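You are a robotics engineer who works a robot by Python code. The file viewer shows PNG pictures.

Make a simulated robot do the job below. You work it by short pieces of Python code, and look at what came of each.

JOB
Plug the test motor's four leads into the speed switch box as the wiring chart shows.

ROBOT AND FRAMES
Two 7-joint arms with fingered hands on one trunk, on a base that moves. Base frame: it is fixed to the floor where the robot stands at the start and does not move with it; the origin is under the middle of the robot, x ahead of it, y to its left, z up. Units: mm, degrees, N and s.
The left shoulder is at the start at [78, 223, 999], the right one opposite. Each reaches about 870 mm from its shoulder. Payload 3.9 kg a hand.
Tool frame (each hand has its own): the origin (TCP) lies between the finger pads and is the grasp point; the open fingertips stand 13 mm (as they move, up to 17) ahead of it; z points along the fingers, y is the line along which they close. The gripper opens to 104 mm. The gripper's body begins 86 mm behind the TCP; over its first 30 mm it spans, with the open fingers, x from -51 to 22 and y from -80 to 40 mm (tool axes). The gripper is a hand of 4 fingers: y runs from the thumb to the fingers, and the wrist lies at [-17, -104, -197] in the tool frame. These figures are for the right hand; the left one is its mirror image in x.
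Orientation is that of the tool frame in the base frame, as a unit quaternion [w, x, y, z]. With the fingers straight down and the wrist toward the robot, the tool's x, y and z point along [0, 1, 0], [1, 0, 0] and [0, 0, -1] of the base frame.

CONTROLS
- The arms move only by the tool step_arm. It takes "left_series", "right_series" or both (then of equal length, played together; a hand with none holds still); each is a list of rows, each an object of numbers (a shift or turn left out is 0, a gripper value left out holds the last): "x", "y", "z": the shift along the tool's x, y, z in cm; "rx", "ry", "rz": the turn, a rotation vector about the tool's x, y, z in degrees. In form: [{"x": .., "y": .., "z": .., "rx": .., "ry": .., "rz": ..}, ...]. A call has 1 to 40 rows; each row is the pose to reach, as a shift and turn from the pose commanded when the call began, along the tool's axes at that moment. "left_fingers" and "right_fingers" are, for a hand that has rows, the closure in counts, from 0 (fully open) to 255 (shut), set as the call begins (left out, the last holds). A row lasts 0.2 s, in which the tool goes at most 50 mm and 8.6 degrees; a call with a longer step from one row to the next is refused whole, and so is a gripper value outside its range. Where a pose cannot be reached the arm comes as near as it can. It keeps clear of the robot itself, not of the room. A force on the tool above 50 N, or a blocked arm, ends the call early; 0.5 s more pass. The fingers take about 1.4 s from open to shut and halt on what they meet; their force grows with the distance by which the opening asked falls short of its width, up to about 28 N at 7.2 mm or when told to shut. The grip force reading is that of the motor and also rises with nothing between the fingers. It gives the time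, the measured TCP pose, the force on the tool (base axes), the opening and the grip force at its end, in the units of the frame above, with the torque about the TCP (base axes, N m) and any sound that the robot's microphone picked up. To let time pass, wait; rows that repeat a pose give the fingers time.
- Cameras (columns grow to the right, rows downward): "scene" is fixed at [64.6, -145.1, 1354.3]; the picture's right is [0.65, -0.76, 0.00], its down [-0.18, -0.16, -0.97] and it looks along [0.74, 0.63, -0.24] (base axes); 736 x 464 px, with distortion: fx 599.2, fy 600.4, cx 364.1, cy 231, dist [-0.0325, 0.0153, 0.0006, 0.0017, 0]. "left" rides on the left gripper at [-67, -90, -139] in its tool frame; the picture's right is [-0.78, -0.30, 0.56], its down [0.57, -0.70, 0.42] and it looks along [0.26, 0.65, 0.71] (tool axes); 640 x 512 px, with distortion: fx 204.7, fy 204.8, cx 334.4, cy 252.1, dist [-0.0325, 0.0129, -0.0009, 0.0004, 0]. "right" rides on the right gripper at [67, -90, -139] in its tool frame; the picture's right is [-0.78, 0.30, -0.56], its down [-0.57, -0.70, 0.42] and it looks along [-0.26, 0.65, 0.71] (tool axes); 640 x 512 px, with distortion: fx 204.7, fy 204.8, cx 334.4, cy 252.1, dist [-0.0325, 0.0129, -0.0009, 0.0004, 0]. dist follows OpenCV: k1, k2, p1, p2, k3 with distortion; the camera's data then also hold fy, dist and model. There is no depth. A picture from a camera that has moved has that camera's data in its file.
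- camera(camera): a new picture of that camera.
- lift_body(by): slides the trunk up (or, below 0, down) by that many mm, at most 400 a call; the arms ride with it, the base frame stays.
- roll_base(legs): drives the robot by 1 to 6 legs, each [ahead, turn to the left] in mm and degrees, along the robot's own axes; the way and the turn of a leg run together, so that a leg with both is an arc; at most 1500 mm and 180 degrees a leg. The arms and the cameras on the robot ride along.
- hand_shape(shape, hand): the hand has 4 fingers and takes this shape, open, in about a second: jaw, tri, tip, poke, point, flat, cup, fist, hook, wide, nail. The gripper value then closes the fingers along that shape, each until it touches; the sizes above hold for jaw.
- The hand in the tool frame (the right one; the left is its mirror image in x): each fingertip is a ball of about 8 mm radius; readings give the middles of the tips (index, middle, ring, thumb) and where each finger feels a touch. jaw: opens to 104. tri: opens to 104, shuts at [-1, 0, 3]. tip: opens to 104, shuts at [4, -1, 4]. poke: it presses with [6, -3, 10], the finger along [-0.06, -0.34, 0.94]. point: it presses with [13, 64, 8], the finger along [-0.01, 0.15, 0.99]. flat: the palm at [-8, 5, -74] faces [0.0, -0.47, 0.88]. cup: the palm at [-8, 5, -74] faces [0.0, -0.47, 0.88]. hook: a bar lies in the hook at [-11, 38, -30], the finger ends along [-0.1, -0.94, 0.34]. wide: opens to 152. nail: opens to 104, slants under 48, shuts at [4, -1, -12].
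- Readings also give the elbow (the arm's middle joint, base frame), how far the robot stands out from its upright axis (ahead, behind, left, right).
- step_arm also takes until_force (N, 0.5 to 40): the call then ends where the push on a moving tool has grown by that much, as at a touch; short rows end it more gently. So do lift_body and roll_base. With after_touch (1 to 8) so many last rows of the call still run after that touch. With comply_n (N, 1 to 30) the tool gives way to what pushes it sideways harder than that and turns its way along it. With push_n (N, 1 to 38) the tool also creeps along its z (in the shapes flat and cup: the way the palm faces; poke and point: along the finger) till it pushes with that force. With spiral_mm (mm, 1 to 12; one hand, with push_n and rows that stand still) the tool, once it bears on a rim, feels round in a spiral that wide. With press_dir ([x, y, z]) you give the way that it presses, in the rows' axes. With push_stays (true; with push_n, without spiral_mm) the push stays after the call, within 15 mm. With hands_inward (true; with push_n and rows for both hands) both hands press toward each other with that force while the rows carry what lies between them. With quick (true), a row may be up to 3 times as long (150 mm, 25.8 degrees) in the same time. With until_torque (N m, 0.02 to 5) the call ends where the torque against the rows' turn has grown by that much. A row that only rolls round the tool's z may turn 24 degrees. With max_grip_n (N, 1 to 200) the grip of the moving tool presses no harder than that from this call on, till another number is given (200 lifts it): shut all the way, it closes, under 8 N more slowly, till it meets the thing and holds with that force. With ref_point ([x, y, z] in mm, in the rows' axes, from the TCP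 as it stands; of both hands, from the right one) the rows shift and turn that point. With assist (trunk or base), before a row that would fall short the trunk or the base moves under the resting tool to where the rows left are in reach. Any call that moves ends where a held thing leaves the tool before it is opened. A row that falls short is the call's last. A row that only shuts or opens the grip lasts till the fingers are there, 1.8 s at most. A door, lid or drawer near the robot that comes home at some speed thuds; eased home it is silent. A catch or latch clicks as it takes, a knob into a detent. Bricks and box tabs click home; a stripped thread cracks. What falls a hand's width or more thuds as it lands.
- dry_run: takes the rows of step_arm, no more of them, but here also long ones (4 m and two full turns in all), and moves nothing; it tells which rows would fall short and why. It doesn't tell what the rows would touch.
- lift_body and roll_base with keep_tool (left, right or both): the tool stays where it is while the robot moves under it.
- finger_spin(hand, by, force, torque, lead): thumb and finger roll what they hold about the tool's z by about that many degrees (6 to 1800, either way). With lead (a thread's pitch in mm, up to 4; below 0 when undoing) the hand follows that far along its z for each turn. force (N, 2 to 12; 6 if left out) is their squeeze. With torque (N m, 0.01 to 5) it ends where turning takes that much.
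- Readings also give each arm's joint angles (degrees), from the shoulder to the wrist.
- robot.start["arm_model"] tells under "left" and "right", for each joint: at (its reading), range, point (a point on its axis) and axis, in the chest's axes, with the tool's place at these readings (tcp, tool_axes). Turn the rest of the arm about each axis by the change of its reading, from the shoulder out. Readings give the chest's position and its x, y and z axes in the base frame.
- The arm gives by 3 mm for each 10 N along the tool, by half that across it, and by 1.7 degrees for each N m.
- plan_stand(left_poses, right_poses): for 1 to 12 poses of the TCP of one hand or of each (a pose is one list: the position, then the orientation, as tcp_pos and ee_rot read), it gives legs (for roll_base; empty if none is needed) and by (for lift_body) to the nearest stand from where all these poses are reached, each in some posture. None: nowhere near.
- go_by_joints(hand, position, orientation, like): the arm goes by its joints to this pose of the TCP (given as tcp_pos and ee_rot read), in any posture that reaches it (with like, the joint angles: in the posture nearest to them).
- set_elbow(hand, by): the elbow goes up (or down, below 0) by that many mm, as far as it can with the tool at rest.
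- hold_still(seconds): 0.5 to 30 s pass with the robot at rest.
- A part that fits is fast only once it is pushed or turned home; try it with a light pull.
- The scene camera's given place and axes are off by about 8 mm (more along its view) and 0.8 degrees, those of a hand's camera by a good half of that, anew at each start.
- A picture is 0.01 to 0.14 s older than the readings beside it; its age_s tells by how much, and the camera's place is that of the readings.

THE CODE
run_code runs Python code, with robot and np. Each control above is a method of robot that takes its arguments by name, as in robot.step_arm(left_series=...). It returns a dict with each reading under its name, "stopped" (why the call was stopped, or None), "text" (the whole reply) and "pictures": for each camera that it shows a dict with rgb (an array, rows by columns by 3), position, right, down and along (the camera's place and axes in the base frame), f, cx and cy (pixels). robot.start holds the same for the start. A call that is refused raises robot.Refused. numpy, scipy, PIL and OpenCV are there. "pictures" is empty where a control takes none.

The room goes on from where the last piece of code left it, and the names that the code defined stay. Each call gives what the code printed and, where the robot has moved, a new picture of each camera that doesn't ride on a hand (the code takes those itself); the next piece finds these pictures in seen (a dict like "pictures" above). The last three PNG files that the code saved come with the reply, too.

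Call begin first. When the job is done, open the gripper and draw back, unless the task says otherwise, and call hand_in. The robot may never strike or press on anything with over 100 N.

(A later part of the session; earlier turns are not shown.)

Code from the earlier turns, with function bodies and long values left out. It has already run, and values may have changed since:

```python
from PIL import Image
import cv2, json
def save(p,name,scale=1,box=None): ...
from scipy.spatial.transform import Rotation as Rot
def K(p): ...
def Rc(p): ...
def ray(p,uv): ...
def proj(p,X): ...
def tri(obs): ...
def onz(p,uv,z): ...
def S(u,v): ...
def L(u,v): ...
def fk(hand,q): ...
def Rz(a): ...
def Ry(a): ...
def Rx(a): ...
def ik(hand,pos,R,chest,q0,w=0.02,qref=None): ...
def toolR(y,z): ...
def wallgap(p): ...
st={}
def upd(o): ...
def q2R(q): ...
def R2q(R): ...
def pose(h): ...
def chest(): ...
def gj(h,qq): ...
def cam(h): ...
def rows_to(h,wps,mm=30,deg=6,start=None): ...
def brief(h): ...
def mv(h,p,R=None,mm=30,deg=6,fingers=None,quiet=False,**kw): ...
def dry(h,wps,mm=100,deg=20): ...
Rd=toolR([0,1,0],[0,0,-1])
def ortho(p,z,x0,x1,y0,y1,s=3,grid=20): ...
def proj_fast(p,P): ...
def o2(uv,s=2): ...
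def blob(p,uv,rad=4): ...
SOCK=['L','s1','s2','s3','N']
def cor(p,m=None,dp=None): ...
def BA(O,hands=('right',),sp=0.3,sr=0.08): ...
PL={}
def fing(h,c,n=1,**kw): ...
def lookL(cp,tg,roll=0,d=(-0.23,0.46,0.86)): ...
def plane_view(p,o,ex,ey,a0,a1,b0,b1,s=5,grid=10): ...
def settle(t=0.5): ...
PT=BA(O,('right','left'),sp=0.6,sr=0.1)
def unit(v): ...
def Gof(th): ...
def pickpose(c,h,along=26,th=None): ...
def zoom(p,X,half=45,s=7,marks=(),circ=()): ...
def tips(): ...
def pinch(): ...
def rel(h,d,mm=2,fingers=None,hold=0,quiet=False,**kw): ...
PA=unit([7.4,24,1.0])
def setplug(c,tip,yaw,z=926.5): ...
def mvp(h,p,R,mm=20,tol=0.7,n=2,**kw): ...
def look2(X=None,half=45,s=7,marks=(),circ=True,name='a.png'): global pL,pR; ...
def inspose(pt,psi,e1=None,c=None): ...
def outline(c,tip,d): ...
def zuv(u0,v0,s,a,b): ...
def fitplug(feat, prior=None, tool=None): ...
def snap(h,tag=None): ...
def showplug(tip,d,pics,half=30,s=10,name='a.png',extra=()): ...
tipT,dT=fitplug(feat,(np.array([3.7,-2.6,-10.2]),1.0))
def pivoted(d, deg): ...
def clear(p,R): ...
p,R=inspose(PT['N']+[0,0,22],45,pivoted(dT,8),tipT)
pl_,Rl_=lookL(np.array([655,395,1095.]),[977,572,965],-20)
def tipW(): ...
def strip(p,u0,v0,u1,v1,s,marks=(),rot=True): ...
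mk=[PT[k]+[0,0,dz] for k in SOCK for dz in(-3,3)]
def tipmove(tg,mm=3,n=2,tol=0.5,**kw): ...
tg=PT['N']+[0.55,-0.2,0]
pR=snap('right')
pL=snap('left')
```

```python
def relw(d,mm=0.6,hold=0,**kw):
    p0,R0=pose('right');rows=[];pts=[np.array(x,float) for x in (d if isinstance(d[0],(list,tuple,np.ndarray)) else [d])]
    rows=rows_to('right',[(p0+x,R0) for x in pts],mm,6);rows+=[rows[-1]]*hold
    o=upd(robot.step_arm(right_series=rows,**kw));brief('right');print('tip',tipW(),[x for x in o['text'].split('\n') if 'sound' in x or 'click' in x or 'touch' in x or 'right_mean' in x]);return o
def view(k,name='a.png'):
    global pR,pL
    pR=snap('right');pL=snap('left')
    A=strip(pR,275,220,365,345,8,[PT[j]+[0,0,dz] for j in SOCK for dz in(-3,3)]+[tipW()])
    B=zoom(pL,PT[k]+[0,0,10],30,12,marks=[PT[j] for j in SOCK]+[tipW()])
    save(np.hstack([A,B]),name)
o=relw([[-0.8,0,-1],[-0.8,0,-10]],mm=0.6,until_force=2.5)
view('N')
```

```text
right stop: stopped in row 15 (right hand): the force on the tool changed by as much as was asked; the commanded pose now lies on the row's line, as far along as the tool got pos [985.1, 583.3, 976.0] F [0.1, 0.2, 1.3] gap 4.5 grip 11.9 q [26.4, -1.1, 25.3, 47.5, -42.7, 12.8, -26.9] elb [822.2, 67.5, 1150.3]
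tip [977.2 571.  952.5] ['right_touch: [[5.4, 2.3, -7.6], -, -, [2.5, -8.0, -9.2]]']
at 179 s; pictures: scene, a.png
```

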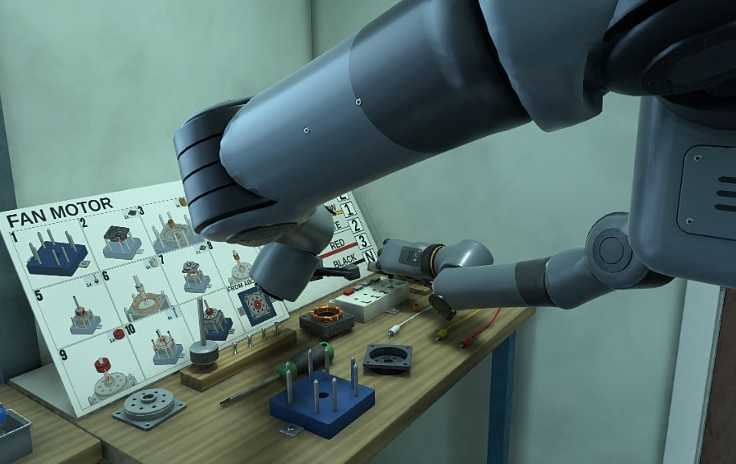

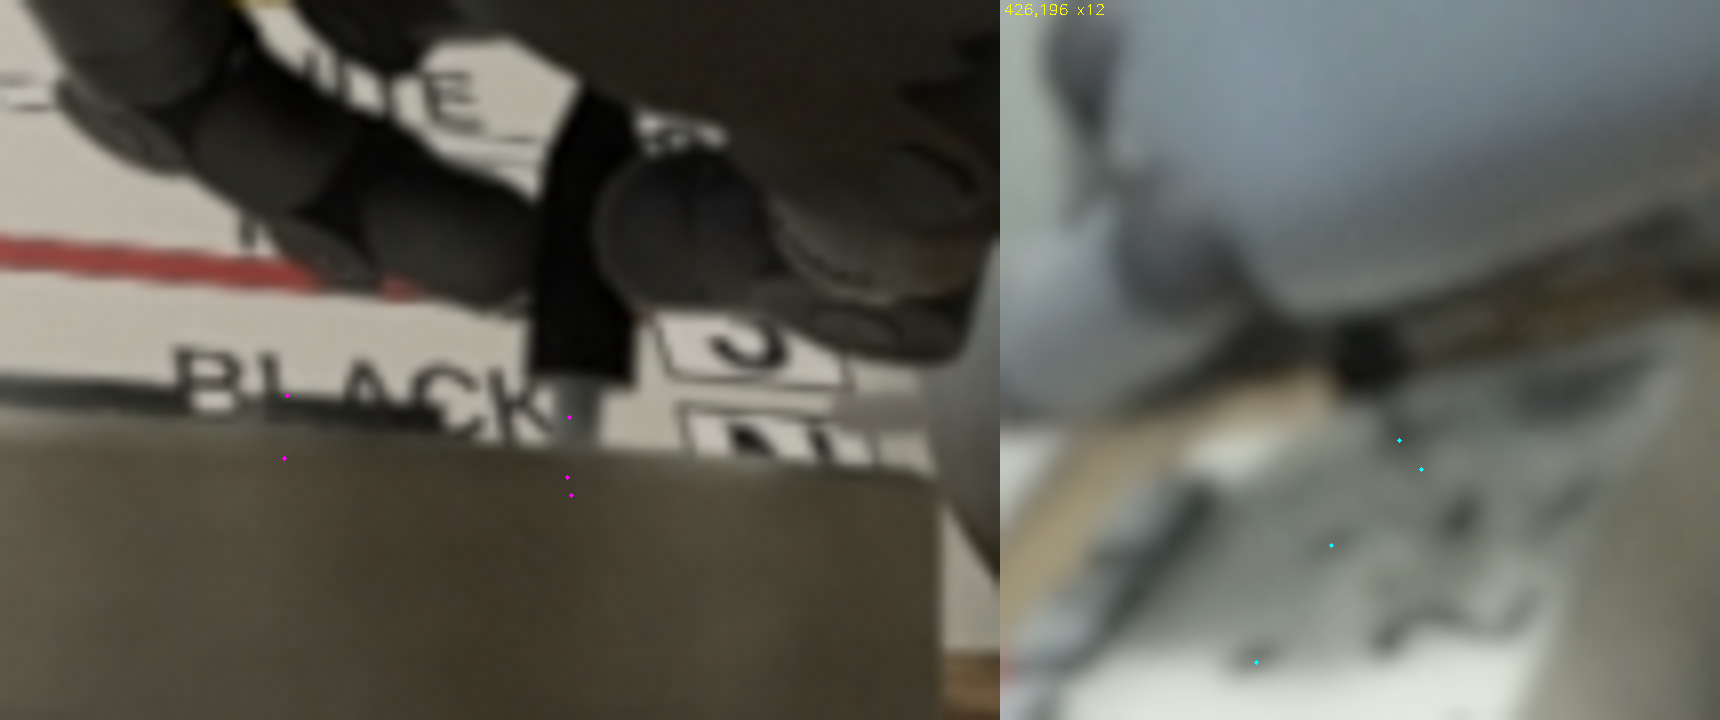

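```python
o=relw([[-1.8,-1.8,-1.5]],mm=0.6,hold=2,until_force=8)
o=relw([[0,0,-7]],mm=0.6,until_force=10)
o=settle();print(o['right_mean force'],o['right_wrist_torque'],o.get('right_touch'))
view('N')
```

```text
right stop: None pos [981.4, 580.8, 975.1] F [0.8, 1.7, 2.8] gap 2.7 grip 14.2 q [26.0, -1.6, 25.4, 48.1, -42.8, 12.8, -27.2] elb [816.7, 66.3, 1150.0]
tip [973.5 568.6 951.5] ['right_mean force: [0.57, 0.87, 2.51]', 'right_touch: [[5.6, 2.6, -7.6], -, -, [2.3, -8.9, -7.3]]']
right stop: None pos [982.5, 580.5, 973.2] F [0.1, -0.4, 7.8] gap 2.8 grip 13.9 q [26.6, -1.7, 26.4, 46.8, -42.3, 13.7, -28.4] elb [821.1, 67.7, 1148.1]
tip [974.6 568.4 949.5] ['right_touch: [[5.4, 1.8, -8.1], -, -, [2.2, -8.3, -8.0]]']
[1.0, -0.05, 7.42] [-0.11, 0.03, -0.01] [[5.9, 2.6, -7.9], None, None, [2.4, -7.8, -8.0]]
at 184 s; pictures: scene, a.png
```

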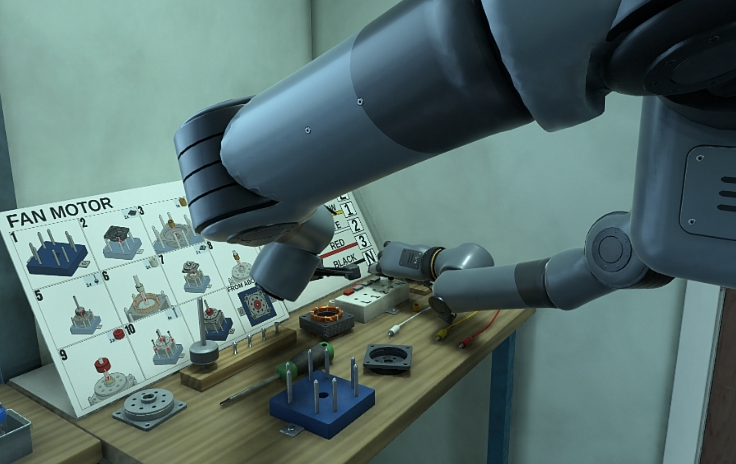

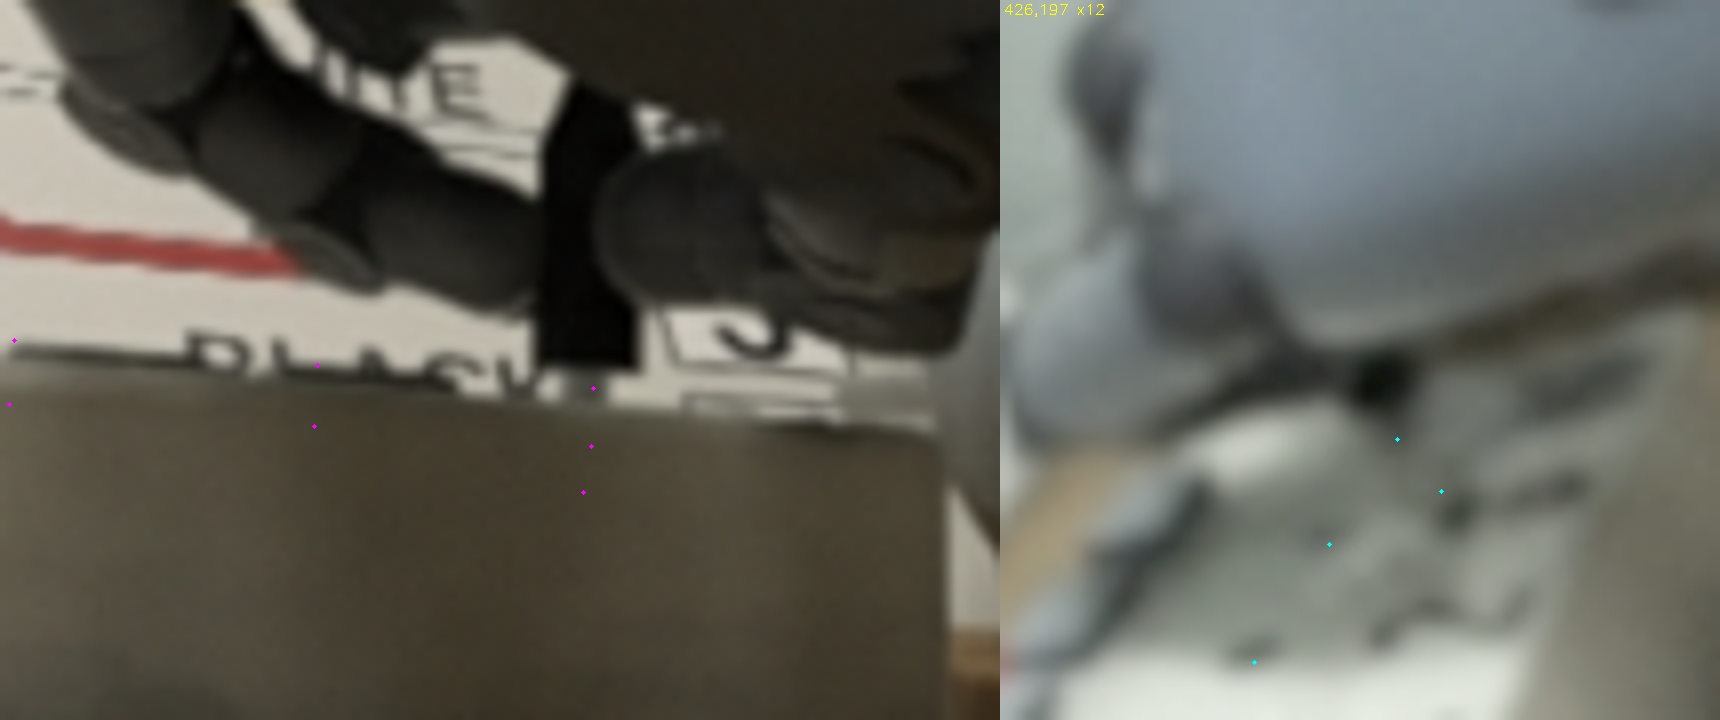

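```python
o=relw([[0,0,-5]],mm=0.5,until_force=8,max_grip_n=20)
o=settle();print(o['right_mean force'],o['right_wrist_torque'],o.get('right_touch'));print([x for x in o['text'].split('\n') if 'ound' in x])
view('N')
```

```text
right stop: None pos [982.5, 580.6, 969.1] F [1.4, -0.6, 7.9] gap 2.7 grip 19.6 q [27.4, -1.7, 27.6, 45.0, -41.7, 14.8, -30.1] elb [818.7, 73.1, 1151.6]
tip [974.6 568.4 945.5] ['right_touch: [[4.9, 2.1, -7.7], -, -, [2.1, -7.5, -8.1]]']
[0.77, -0.24, 7.98] [-0.06, -0.02, 0.01] [[5.4, 2.5, -7.4], None, None, [1.2, -8.3, -7.5]]
[]
at 186 s; pictures: scene, a.png
```

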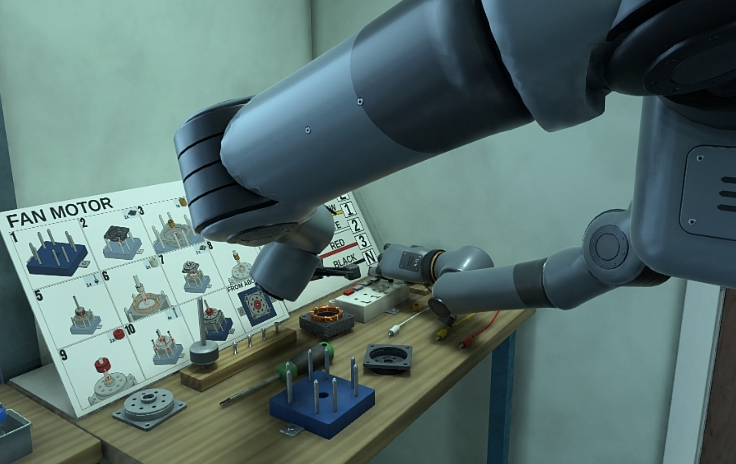

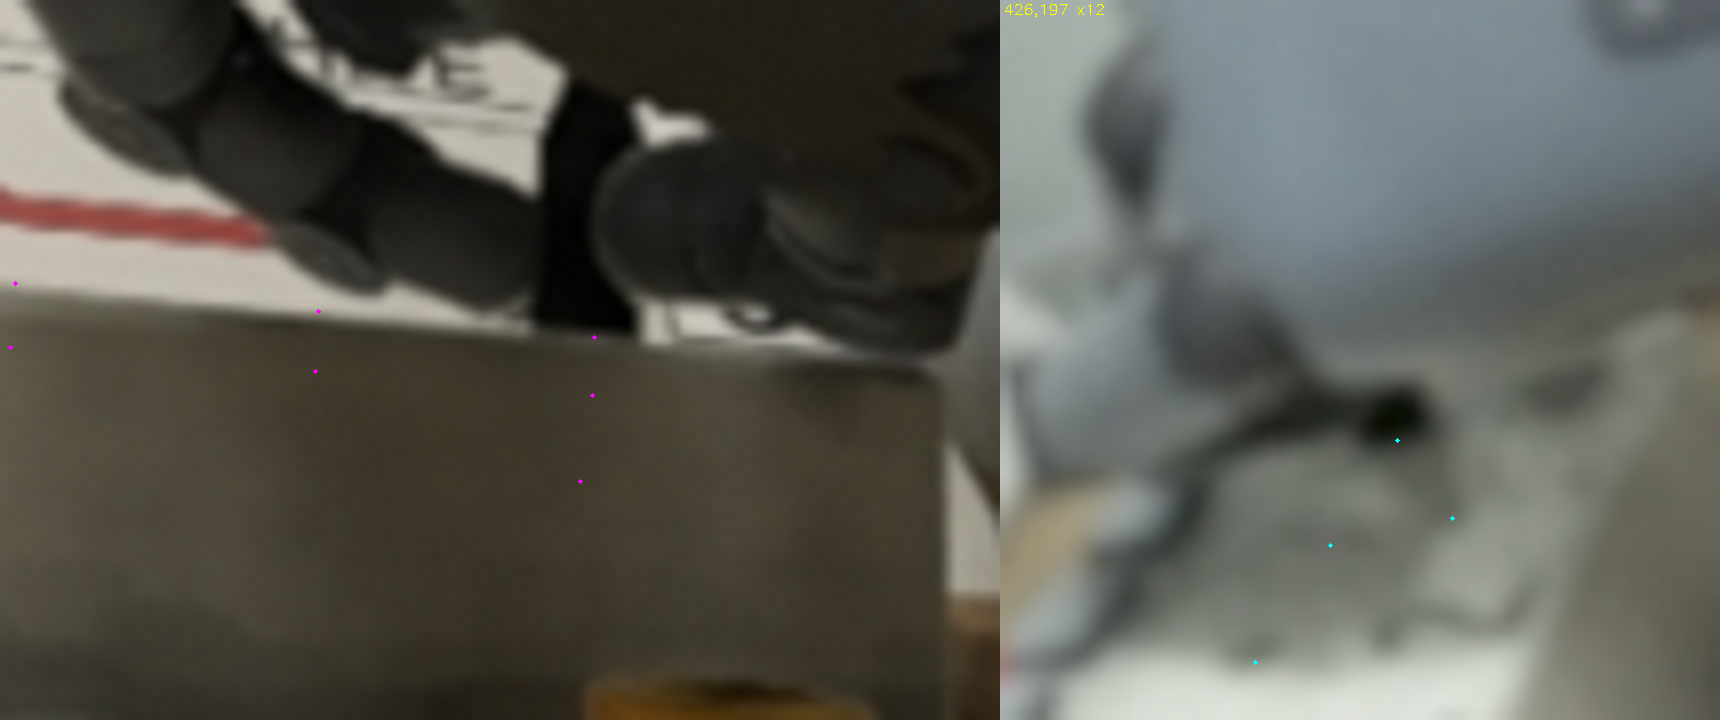

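```python
o=relw([[0,0,-4]],mm=0.4,until_force=6)
o=settle();print(o['right_mean force'],o['right_wrist_torque'],o.get('right_touch'),o['right_tcp_pos']);
view('N')
```

```text
right stop: None pos [982.4, 580.5, 968.8] F [3.0, 0.6, 12.2] gap 2.9 grip 20.0 q [27.3, -1.1, 25.8, 44.9, -37.6, 14.5, -32.7] elb [822.7, 72.2, 1150.8]
tip [974.6 568.4 945.1] ['right_touch: [[4.5, 1.8, -7.4], -, -, [1.4, -7.4, -6.2]]']
[2.07, -0.67, 12.78] [-0.12, 0.06, 0.02] [[4.7, 1.7, -7.4], None, None, [2.5, -8.5, -7.9]] [982.4, 580.6, 968.8]
at 189 s; pictures: scene, a.png
```

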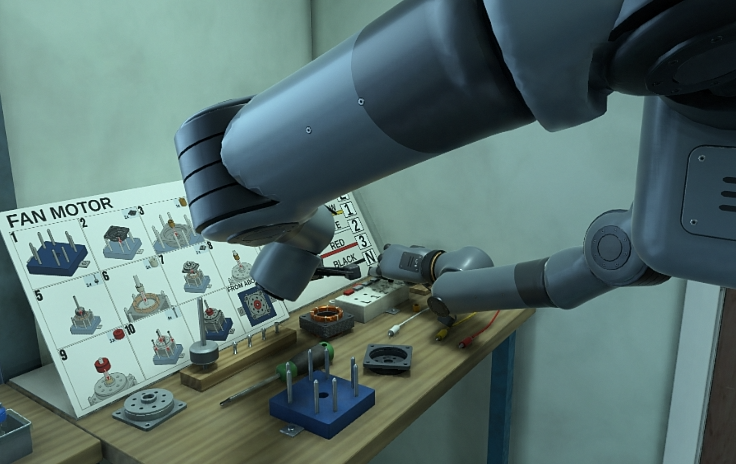

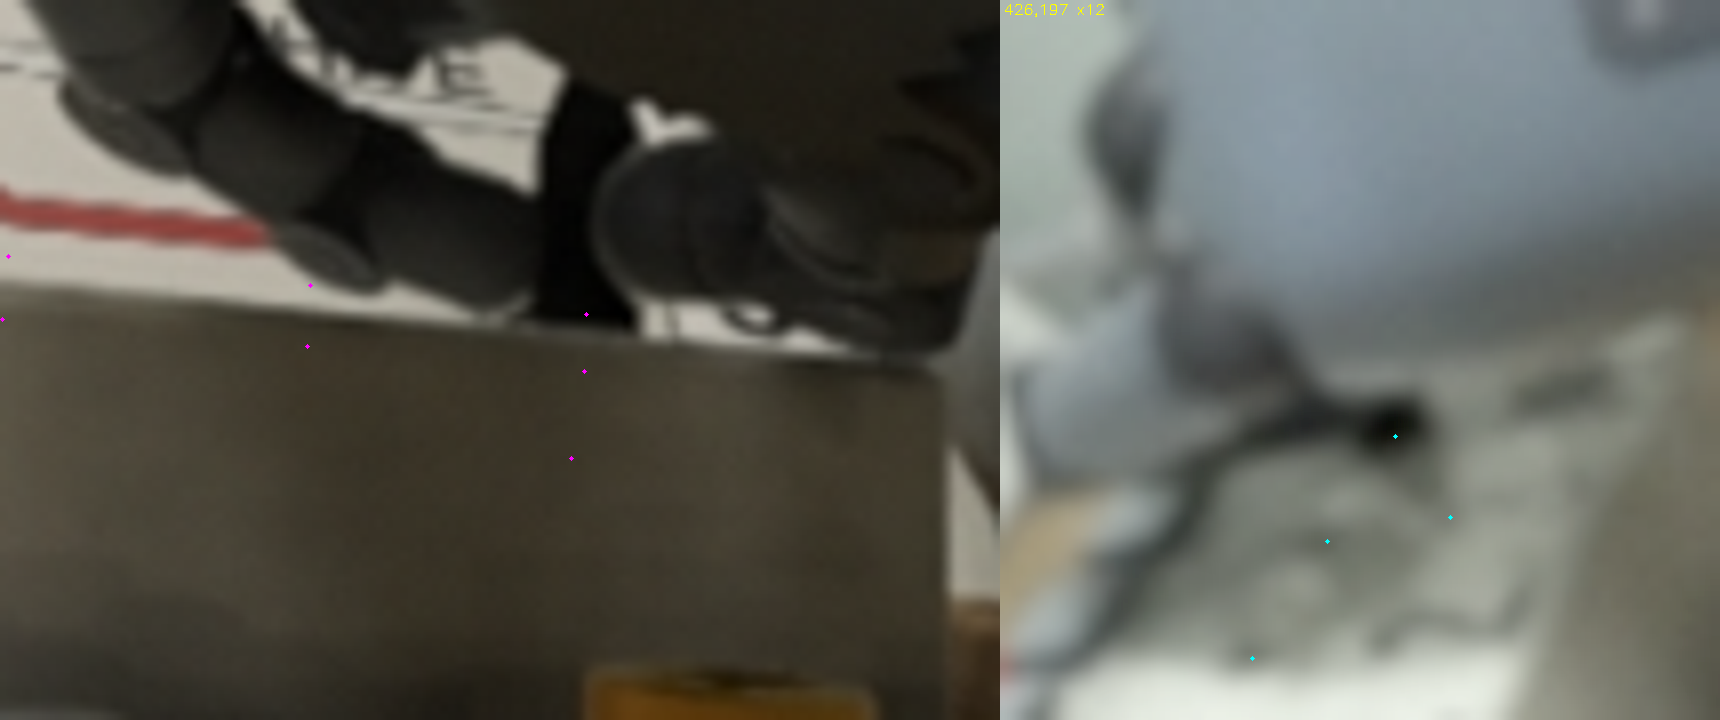

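```python
def unload(target=1.5):
    for i in range(4):
        o=settle();fz=o['right_mean force'][2]
        if fz<target+1: break
        relw([[0,0,min(5,(fz-target)*0.55)]],mm=1.2)
    print('unloaded',o['right_mean force'])
unload()
o=fing('right',205,n=4);brief('right');print(o.get('right_touch'))
view('N')
```

```text
right stop: None pos [982.5, 580.6, 969.1] F [2.2, -0.4, 6.0] gap 2.6 grip 20.1 q [26.8, -1.1, 25.2, 45.7, -37.9, 13.7, -31.9] elb [819.6, 70.9, 1150.3]
tip [974.6 568.5 945.5] ['right_touch: [[5.0, 2.2, -7.5], -, -, [2.2, -8.0, -6.9]]']
right stop: None pos [982.7, 580.5, 969.5] F [2.0, 1.2, 3.7] gap 2.7 grip 19.8 q [26.6, -1.0, 24.8, 46.2, -38.0, 13.3, -31.5] elb [822.9, 69.9, 1149.5]
tip [974.9 568.3 945.9] ['right_touch: [[5.3, 1.6, -8.4], -, -, [2.8, -8.0, -7.2]]']
right stop: None pos [982.5, 581.7, 967.2] F [1.4, 0.9, 2.0] gap 2.2 grip 20.2 q [26.4, -1.0, 24.6, 46.4, -38.1, 13.2, -31.3] elb [823.2, 68.7, 1146.2]
tip [974.7 569.4 943.6] ['right_touch: [[4.3, 1.5, -7.8], -, -, [3.3, -8.1, -7.2]]']
right stop: None pos [982.6, 581.6, 967.3] F [3.3, -0.6, 2.7] gap 2.5 grip 20.1 q [26.4, -1.0, 24.6, 46.6, -38.1, 13.1, -31.3] elb [822.2, 70.8, 1147.3]
tip [974.8 569.4 943.7] ['right_touch: [[4.9, 2.2, -8.6], -, -, [2.8, -8.2, -6.8]]']
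unloaded [0.78, 0.38, 2.51]
right stop: None pos [982.6, 581.7, 967.2] F [0.5, 0.0, -0.2] gap 21.0 grip 0.1 q [26.3, -1.0, 24.6, 46.6, -38.0, 13.1, -31.2] elb [824.7, 65.7, 1149.3]
[None, None, None, [4.8, -41.0, -13.5]]
at 196 s; pictures: scene, a.png
```

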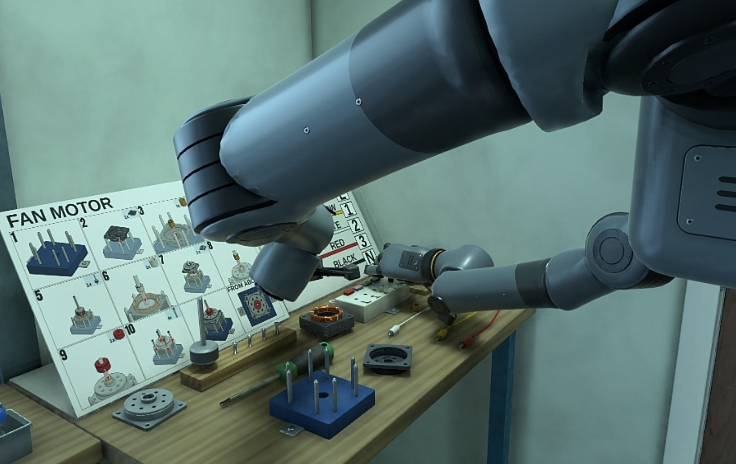

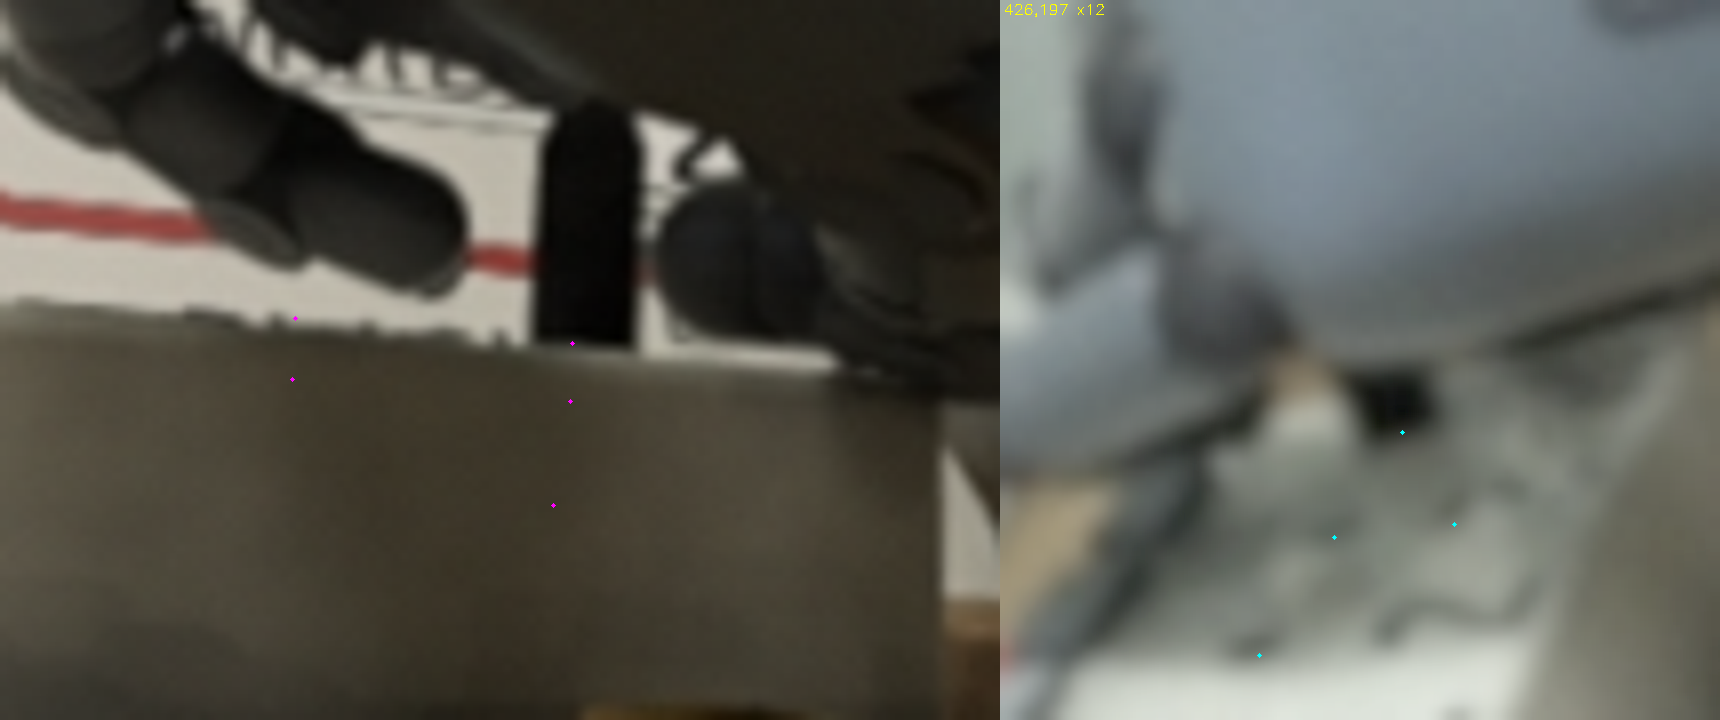

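```python
o=relw([[0,0,4],[-20,-20,14],[-32,-32,40]],mm=3,until_force=4)
settle();pR=snap('right');pL=snap('left')
save(pR,'a.png',2);save(zoom(pL,PT['N']+[0,0,10],70,7,marks=[PT[j] for j in SOCK]),'b.png')
```

```text
right stop: None pos [949.7, 549.2, 1009.2] F [0.0, -0.3, 0.2] gap 20.9 grip 0.0 q [13.5, -1.9, 9.6, 70.1, -27.2, -0.7, -33.9] elb [815.9, 9.1, 1121.8]
tip [941.7 537.  985.6] []
at 202 s; pictures: scene, a.png, b.png
```

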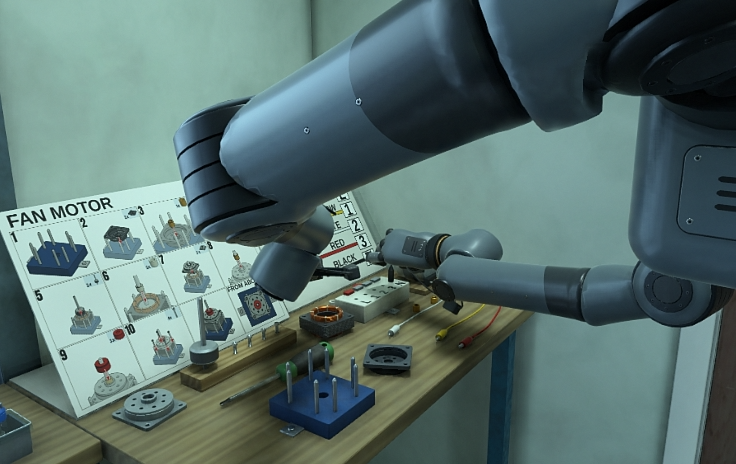

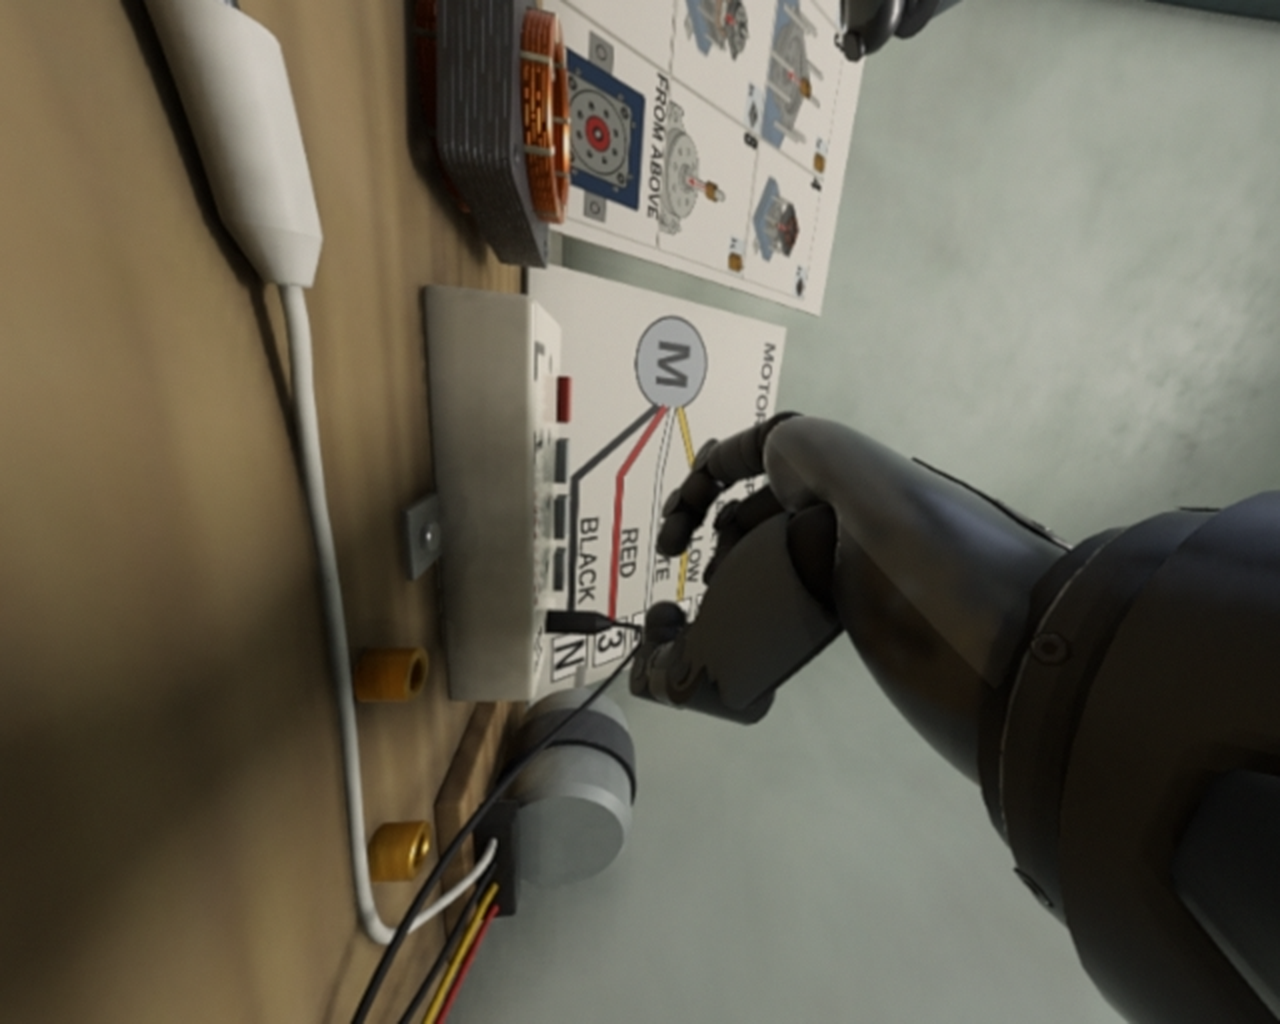

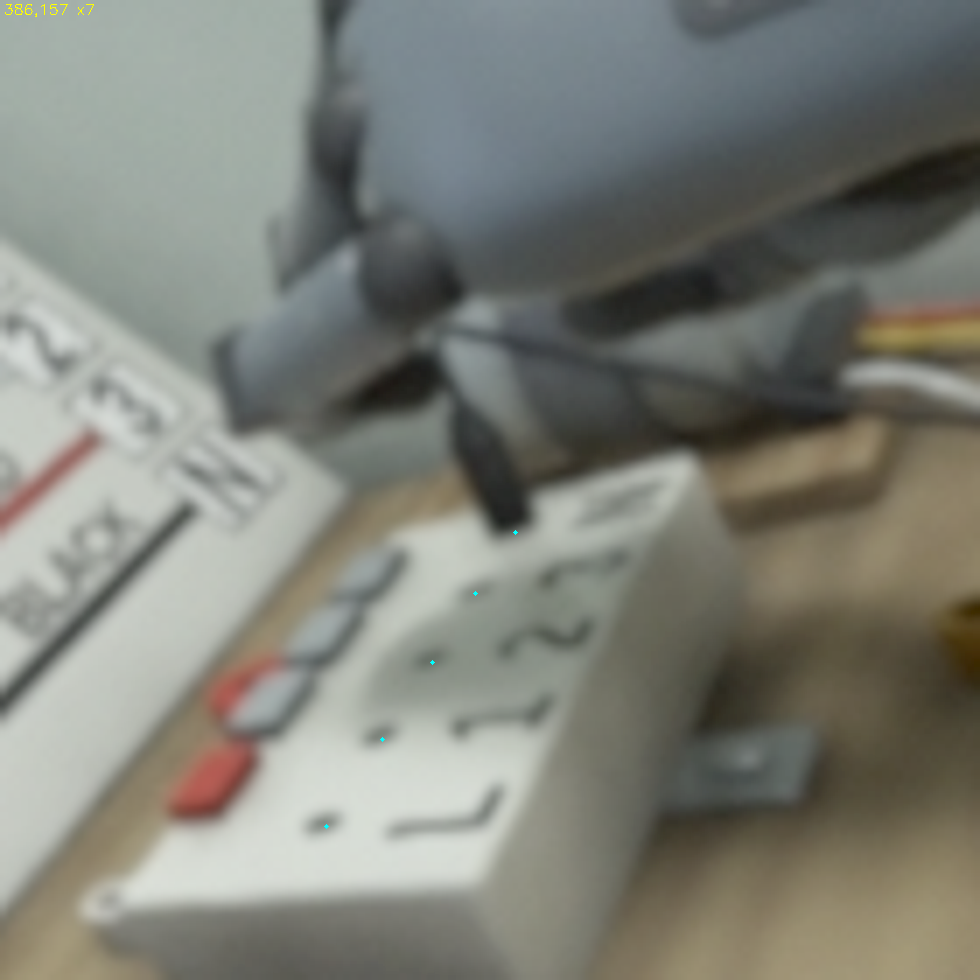

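```python
save(strip(pR,255,270,335,350,10,[PT['N']+[0,0,dz] for dz in(0,24,32)]),'c.png')
p,R=pose('right');mv('right',p+[-20,-40,60],R,mm=15)
pl_,Rl_=lookL(np.array([640,310,1120.]),[880,380,960],-20);print(pl_)
mv('left',pl_,Rl_)
mv('right',[930,430,1040],Rz(10)@Rd,mm=20,deg=5)
settle();pR=snap('right');pL=snap('left')
save(pR,'a.png',2);save(ortho(cor(pR),926.5,800,930,310,490,6,10),'b.png')
```

```text
right stop: None pos [930.4, 510.0, 1070.1] F [0.2, -0.4, -0.6] gap 20.9 grip 0.1 q [3.4, 1.7, -0.6, 90.9, -26.2, -13.8, -29.4] elb [829.7, -42.7, 1110.8]
[ 723.4  442.2 1033.5]
left stop: None pos [724.1, 442.1, 1033.4] F [1.2, 0.1, -0.2] gap 0.1 grip 0.1 q [86.0, 31.6, -108.0, 87.9, 151.4, 17.0, -47.2] elb [341.8, 229.9, 1396.7]
right stop: None pos [928.2, 428.6, 1039.2] F [0.6, 0.0, 1.2] gap 20.9 grip 0.0 q [11.5, 16.5, 3.2, 102.1, 21.7, -77.1, -6.7] elb [906.5, 1.7, 1131.4]
at 208 s; pictures: scene, c.png, a.png, b.png
```

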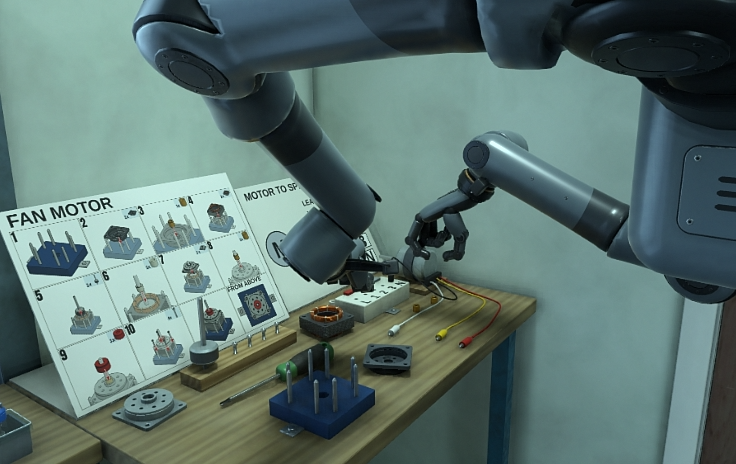

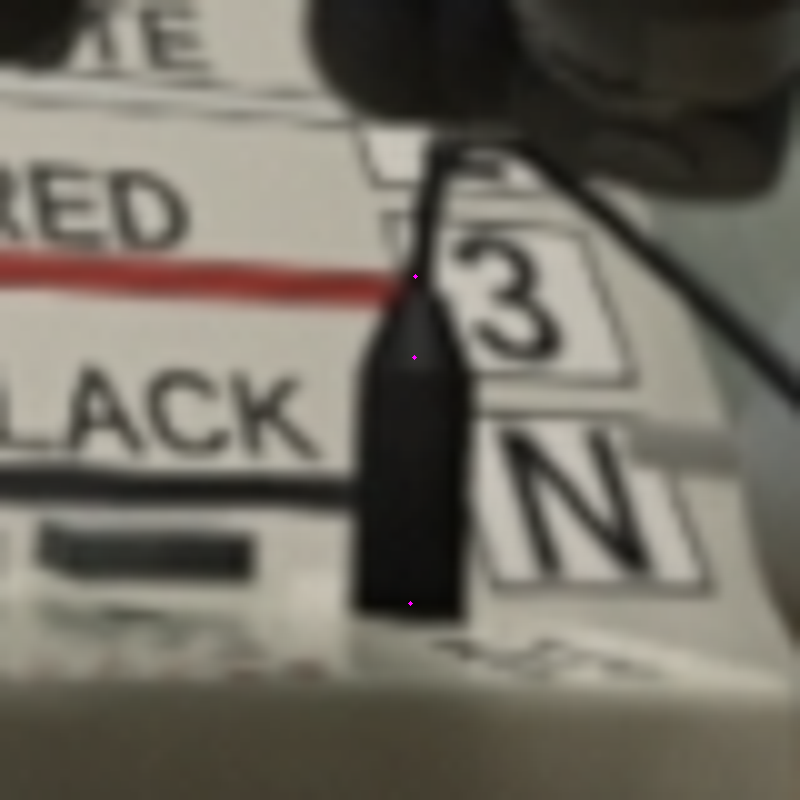

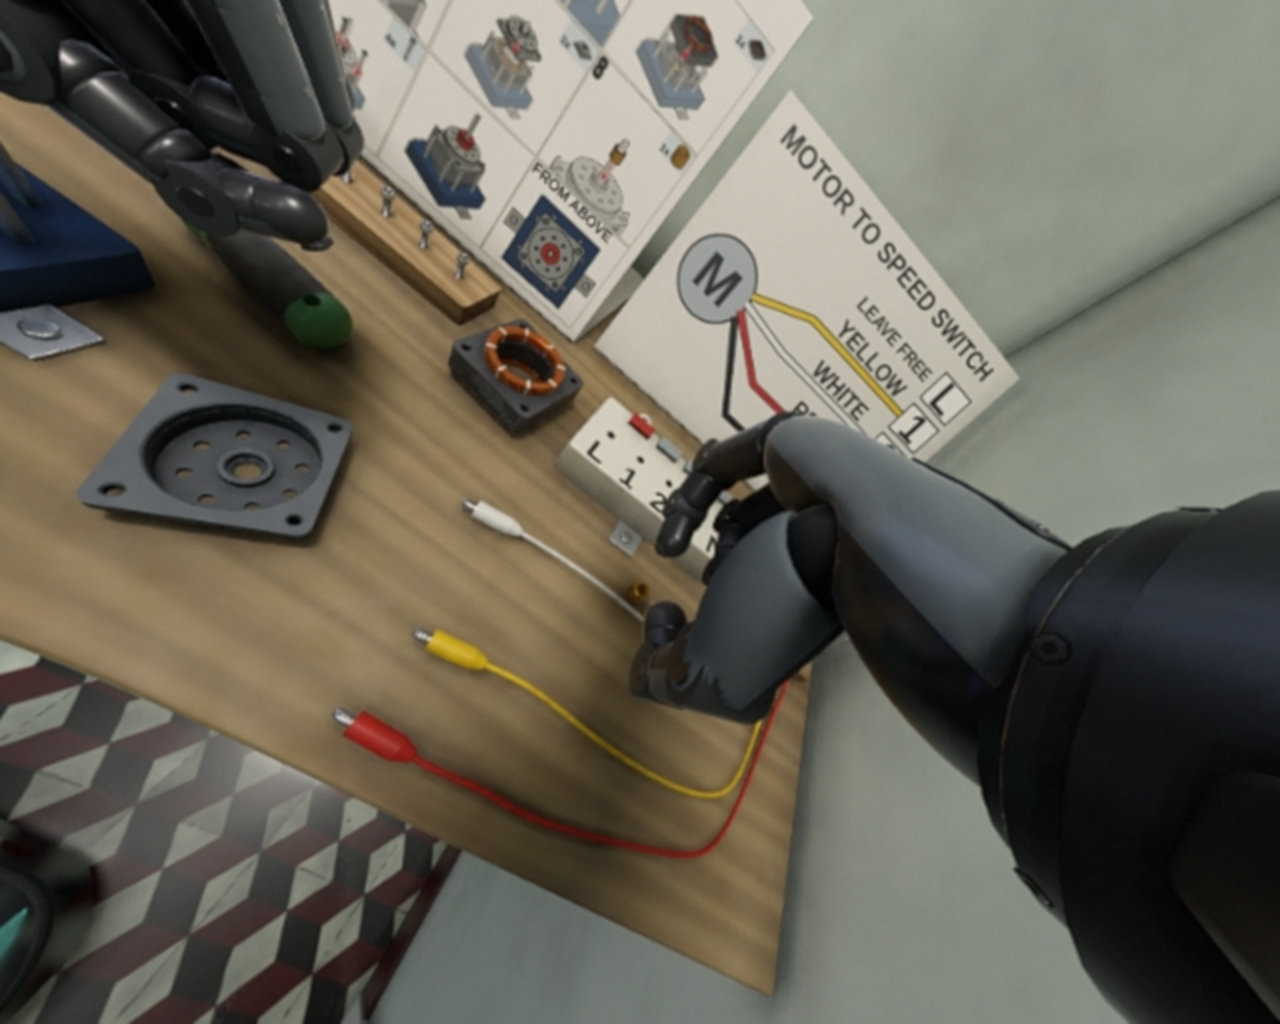

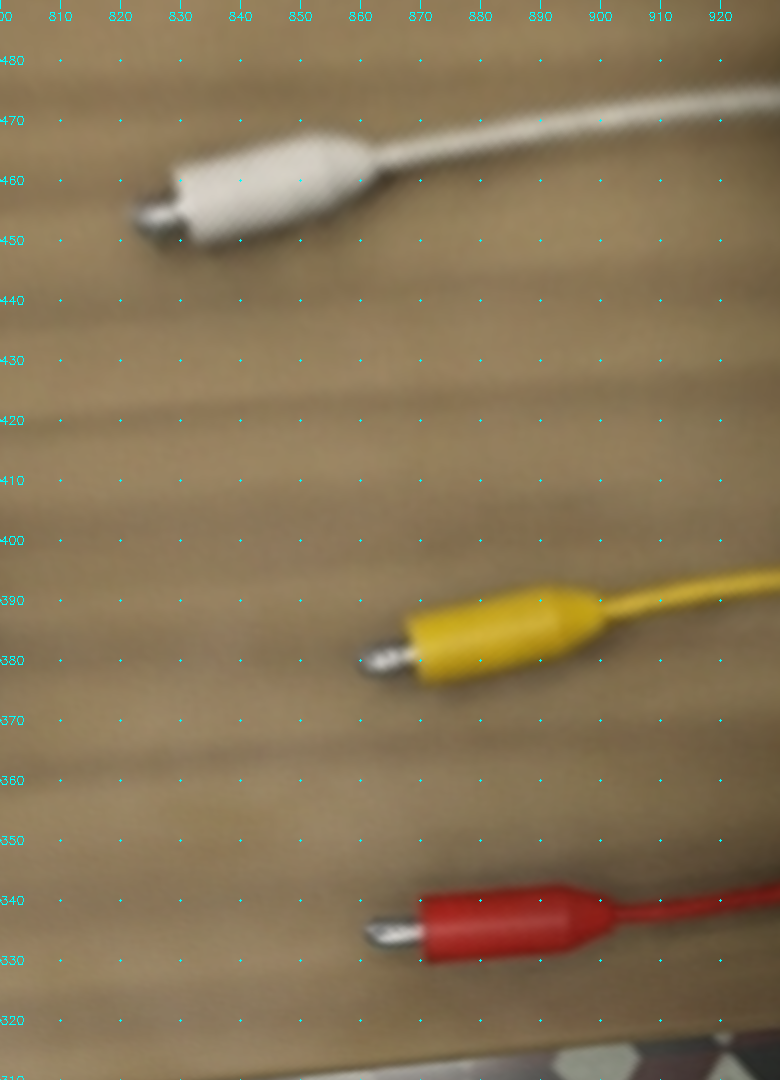

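```python
setplug('red',(860.5,334.3),5.0)
setplug('yellow',(859.5,379.3),12.8)
setplug('white',(821.8,453.8),14)
fing('right',207,n=2);print(st['right_finger_gap'])
p,R=pickpose('red',1000,along=27.5);mv('right',p,R,mm=20,deg=5)
p,R=pickpose('red',948,along=27.5);mvp('right',p,R,mm=12,n=1,tol=1.5)
a,b=PL['red'];look2(marks=[a,b]);print(pinch(),a+(b-a)*27.5/42)
```

```text
19.6
right stop: None pos [887.8, 338.1, 987.8] F [0.9, 0.5, -0.1] gap 19.6 grip 0.1 q [-8.8, 12.2, 2.0, 115.2, 24.1, -70.2, 19.3] elb [888.5, -105.1, 1113.2]
right stop: None pos [887.7, 337.8, 934.2] F [0.0, 0.0, 0.6] gap 19.6 grip 0.1 q [-9.9, 12.3, 0.0, 107.6, 24.5, -61.1, 17.0] elb [886.5, -111.0, 1109.8]
[888.3 337.5 947.4] [887.9 336.7 926.5]
at 213 s; pictures: scene, a.png
```

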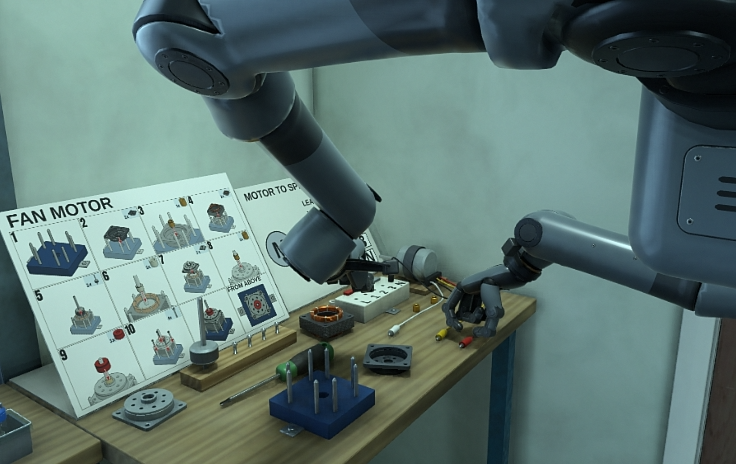

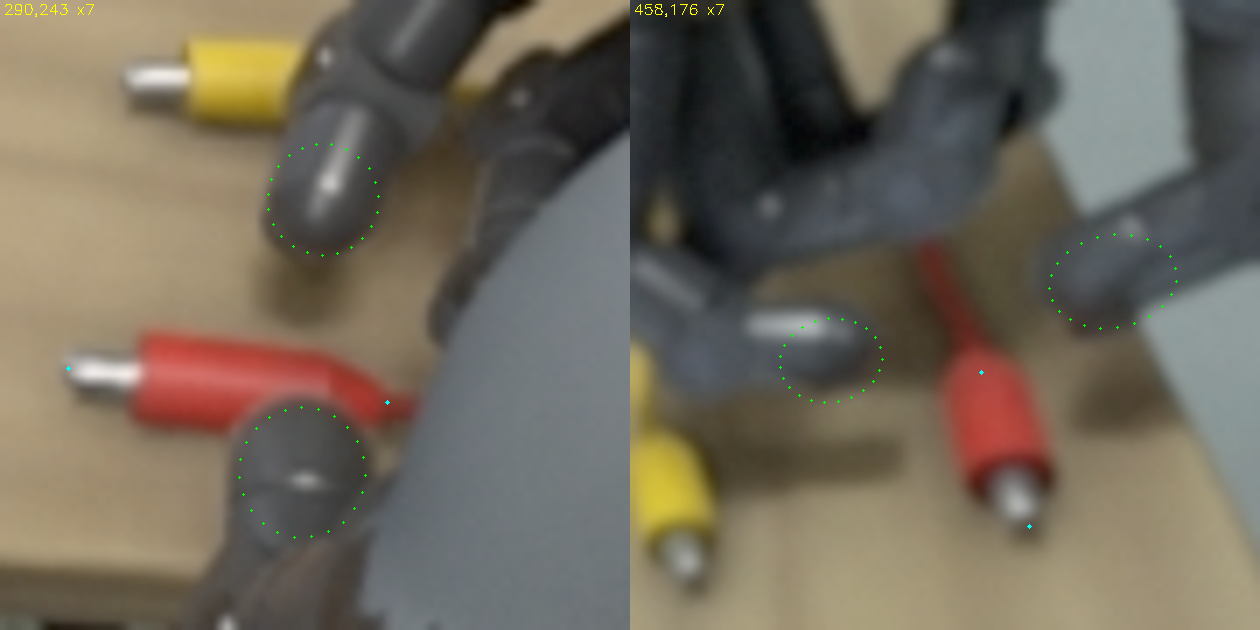

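```python
o=rel('right',[0,-1.5,-6],mm=3,until_force=3)
o=rel('right',[0,0,-16],mm=0.8,until_force=3);print(o.get('right_touch'))
look2(marks=[a,b],half=60,s=6);print(pinch())
```

```text
right stop: None pos [886.9, 336.4, 928.8] F [-0.8, 0.5, 0.2] gap 19.6 grip 0.2 q [-10.0, 12.2, -0.1, 106.8, 24.6, -60.2, 16.6] elb [885.3, -113.3, 1113.4]
right stop: stopped in row 18 (right hand): the force on the tool changed by as much as was asked; the commanded pose now lies on the row's line, as far along as the tool got pos [888.7, 337.1, 916.0] F [-0.6, -0.5, 1.6] gap 19.6 grip 0.1 q [-9.9, 12.0, -0.3, 104.7, 24.7, -58.3, 15.8] elb [882.7, -116.3, 1111.6]
[None, None, None, [-3.7, -10.7, -5.5]]
[889.2 336.9 929.1]
at 218 s; pictures: scene, a.png
```

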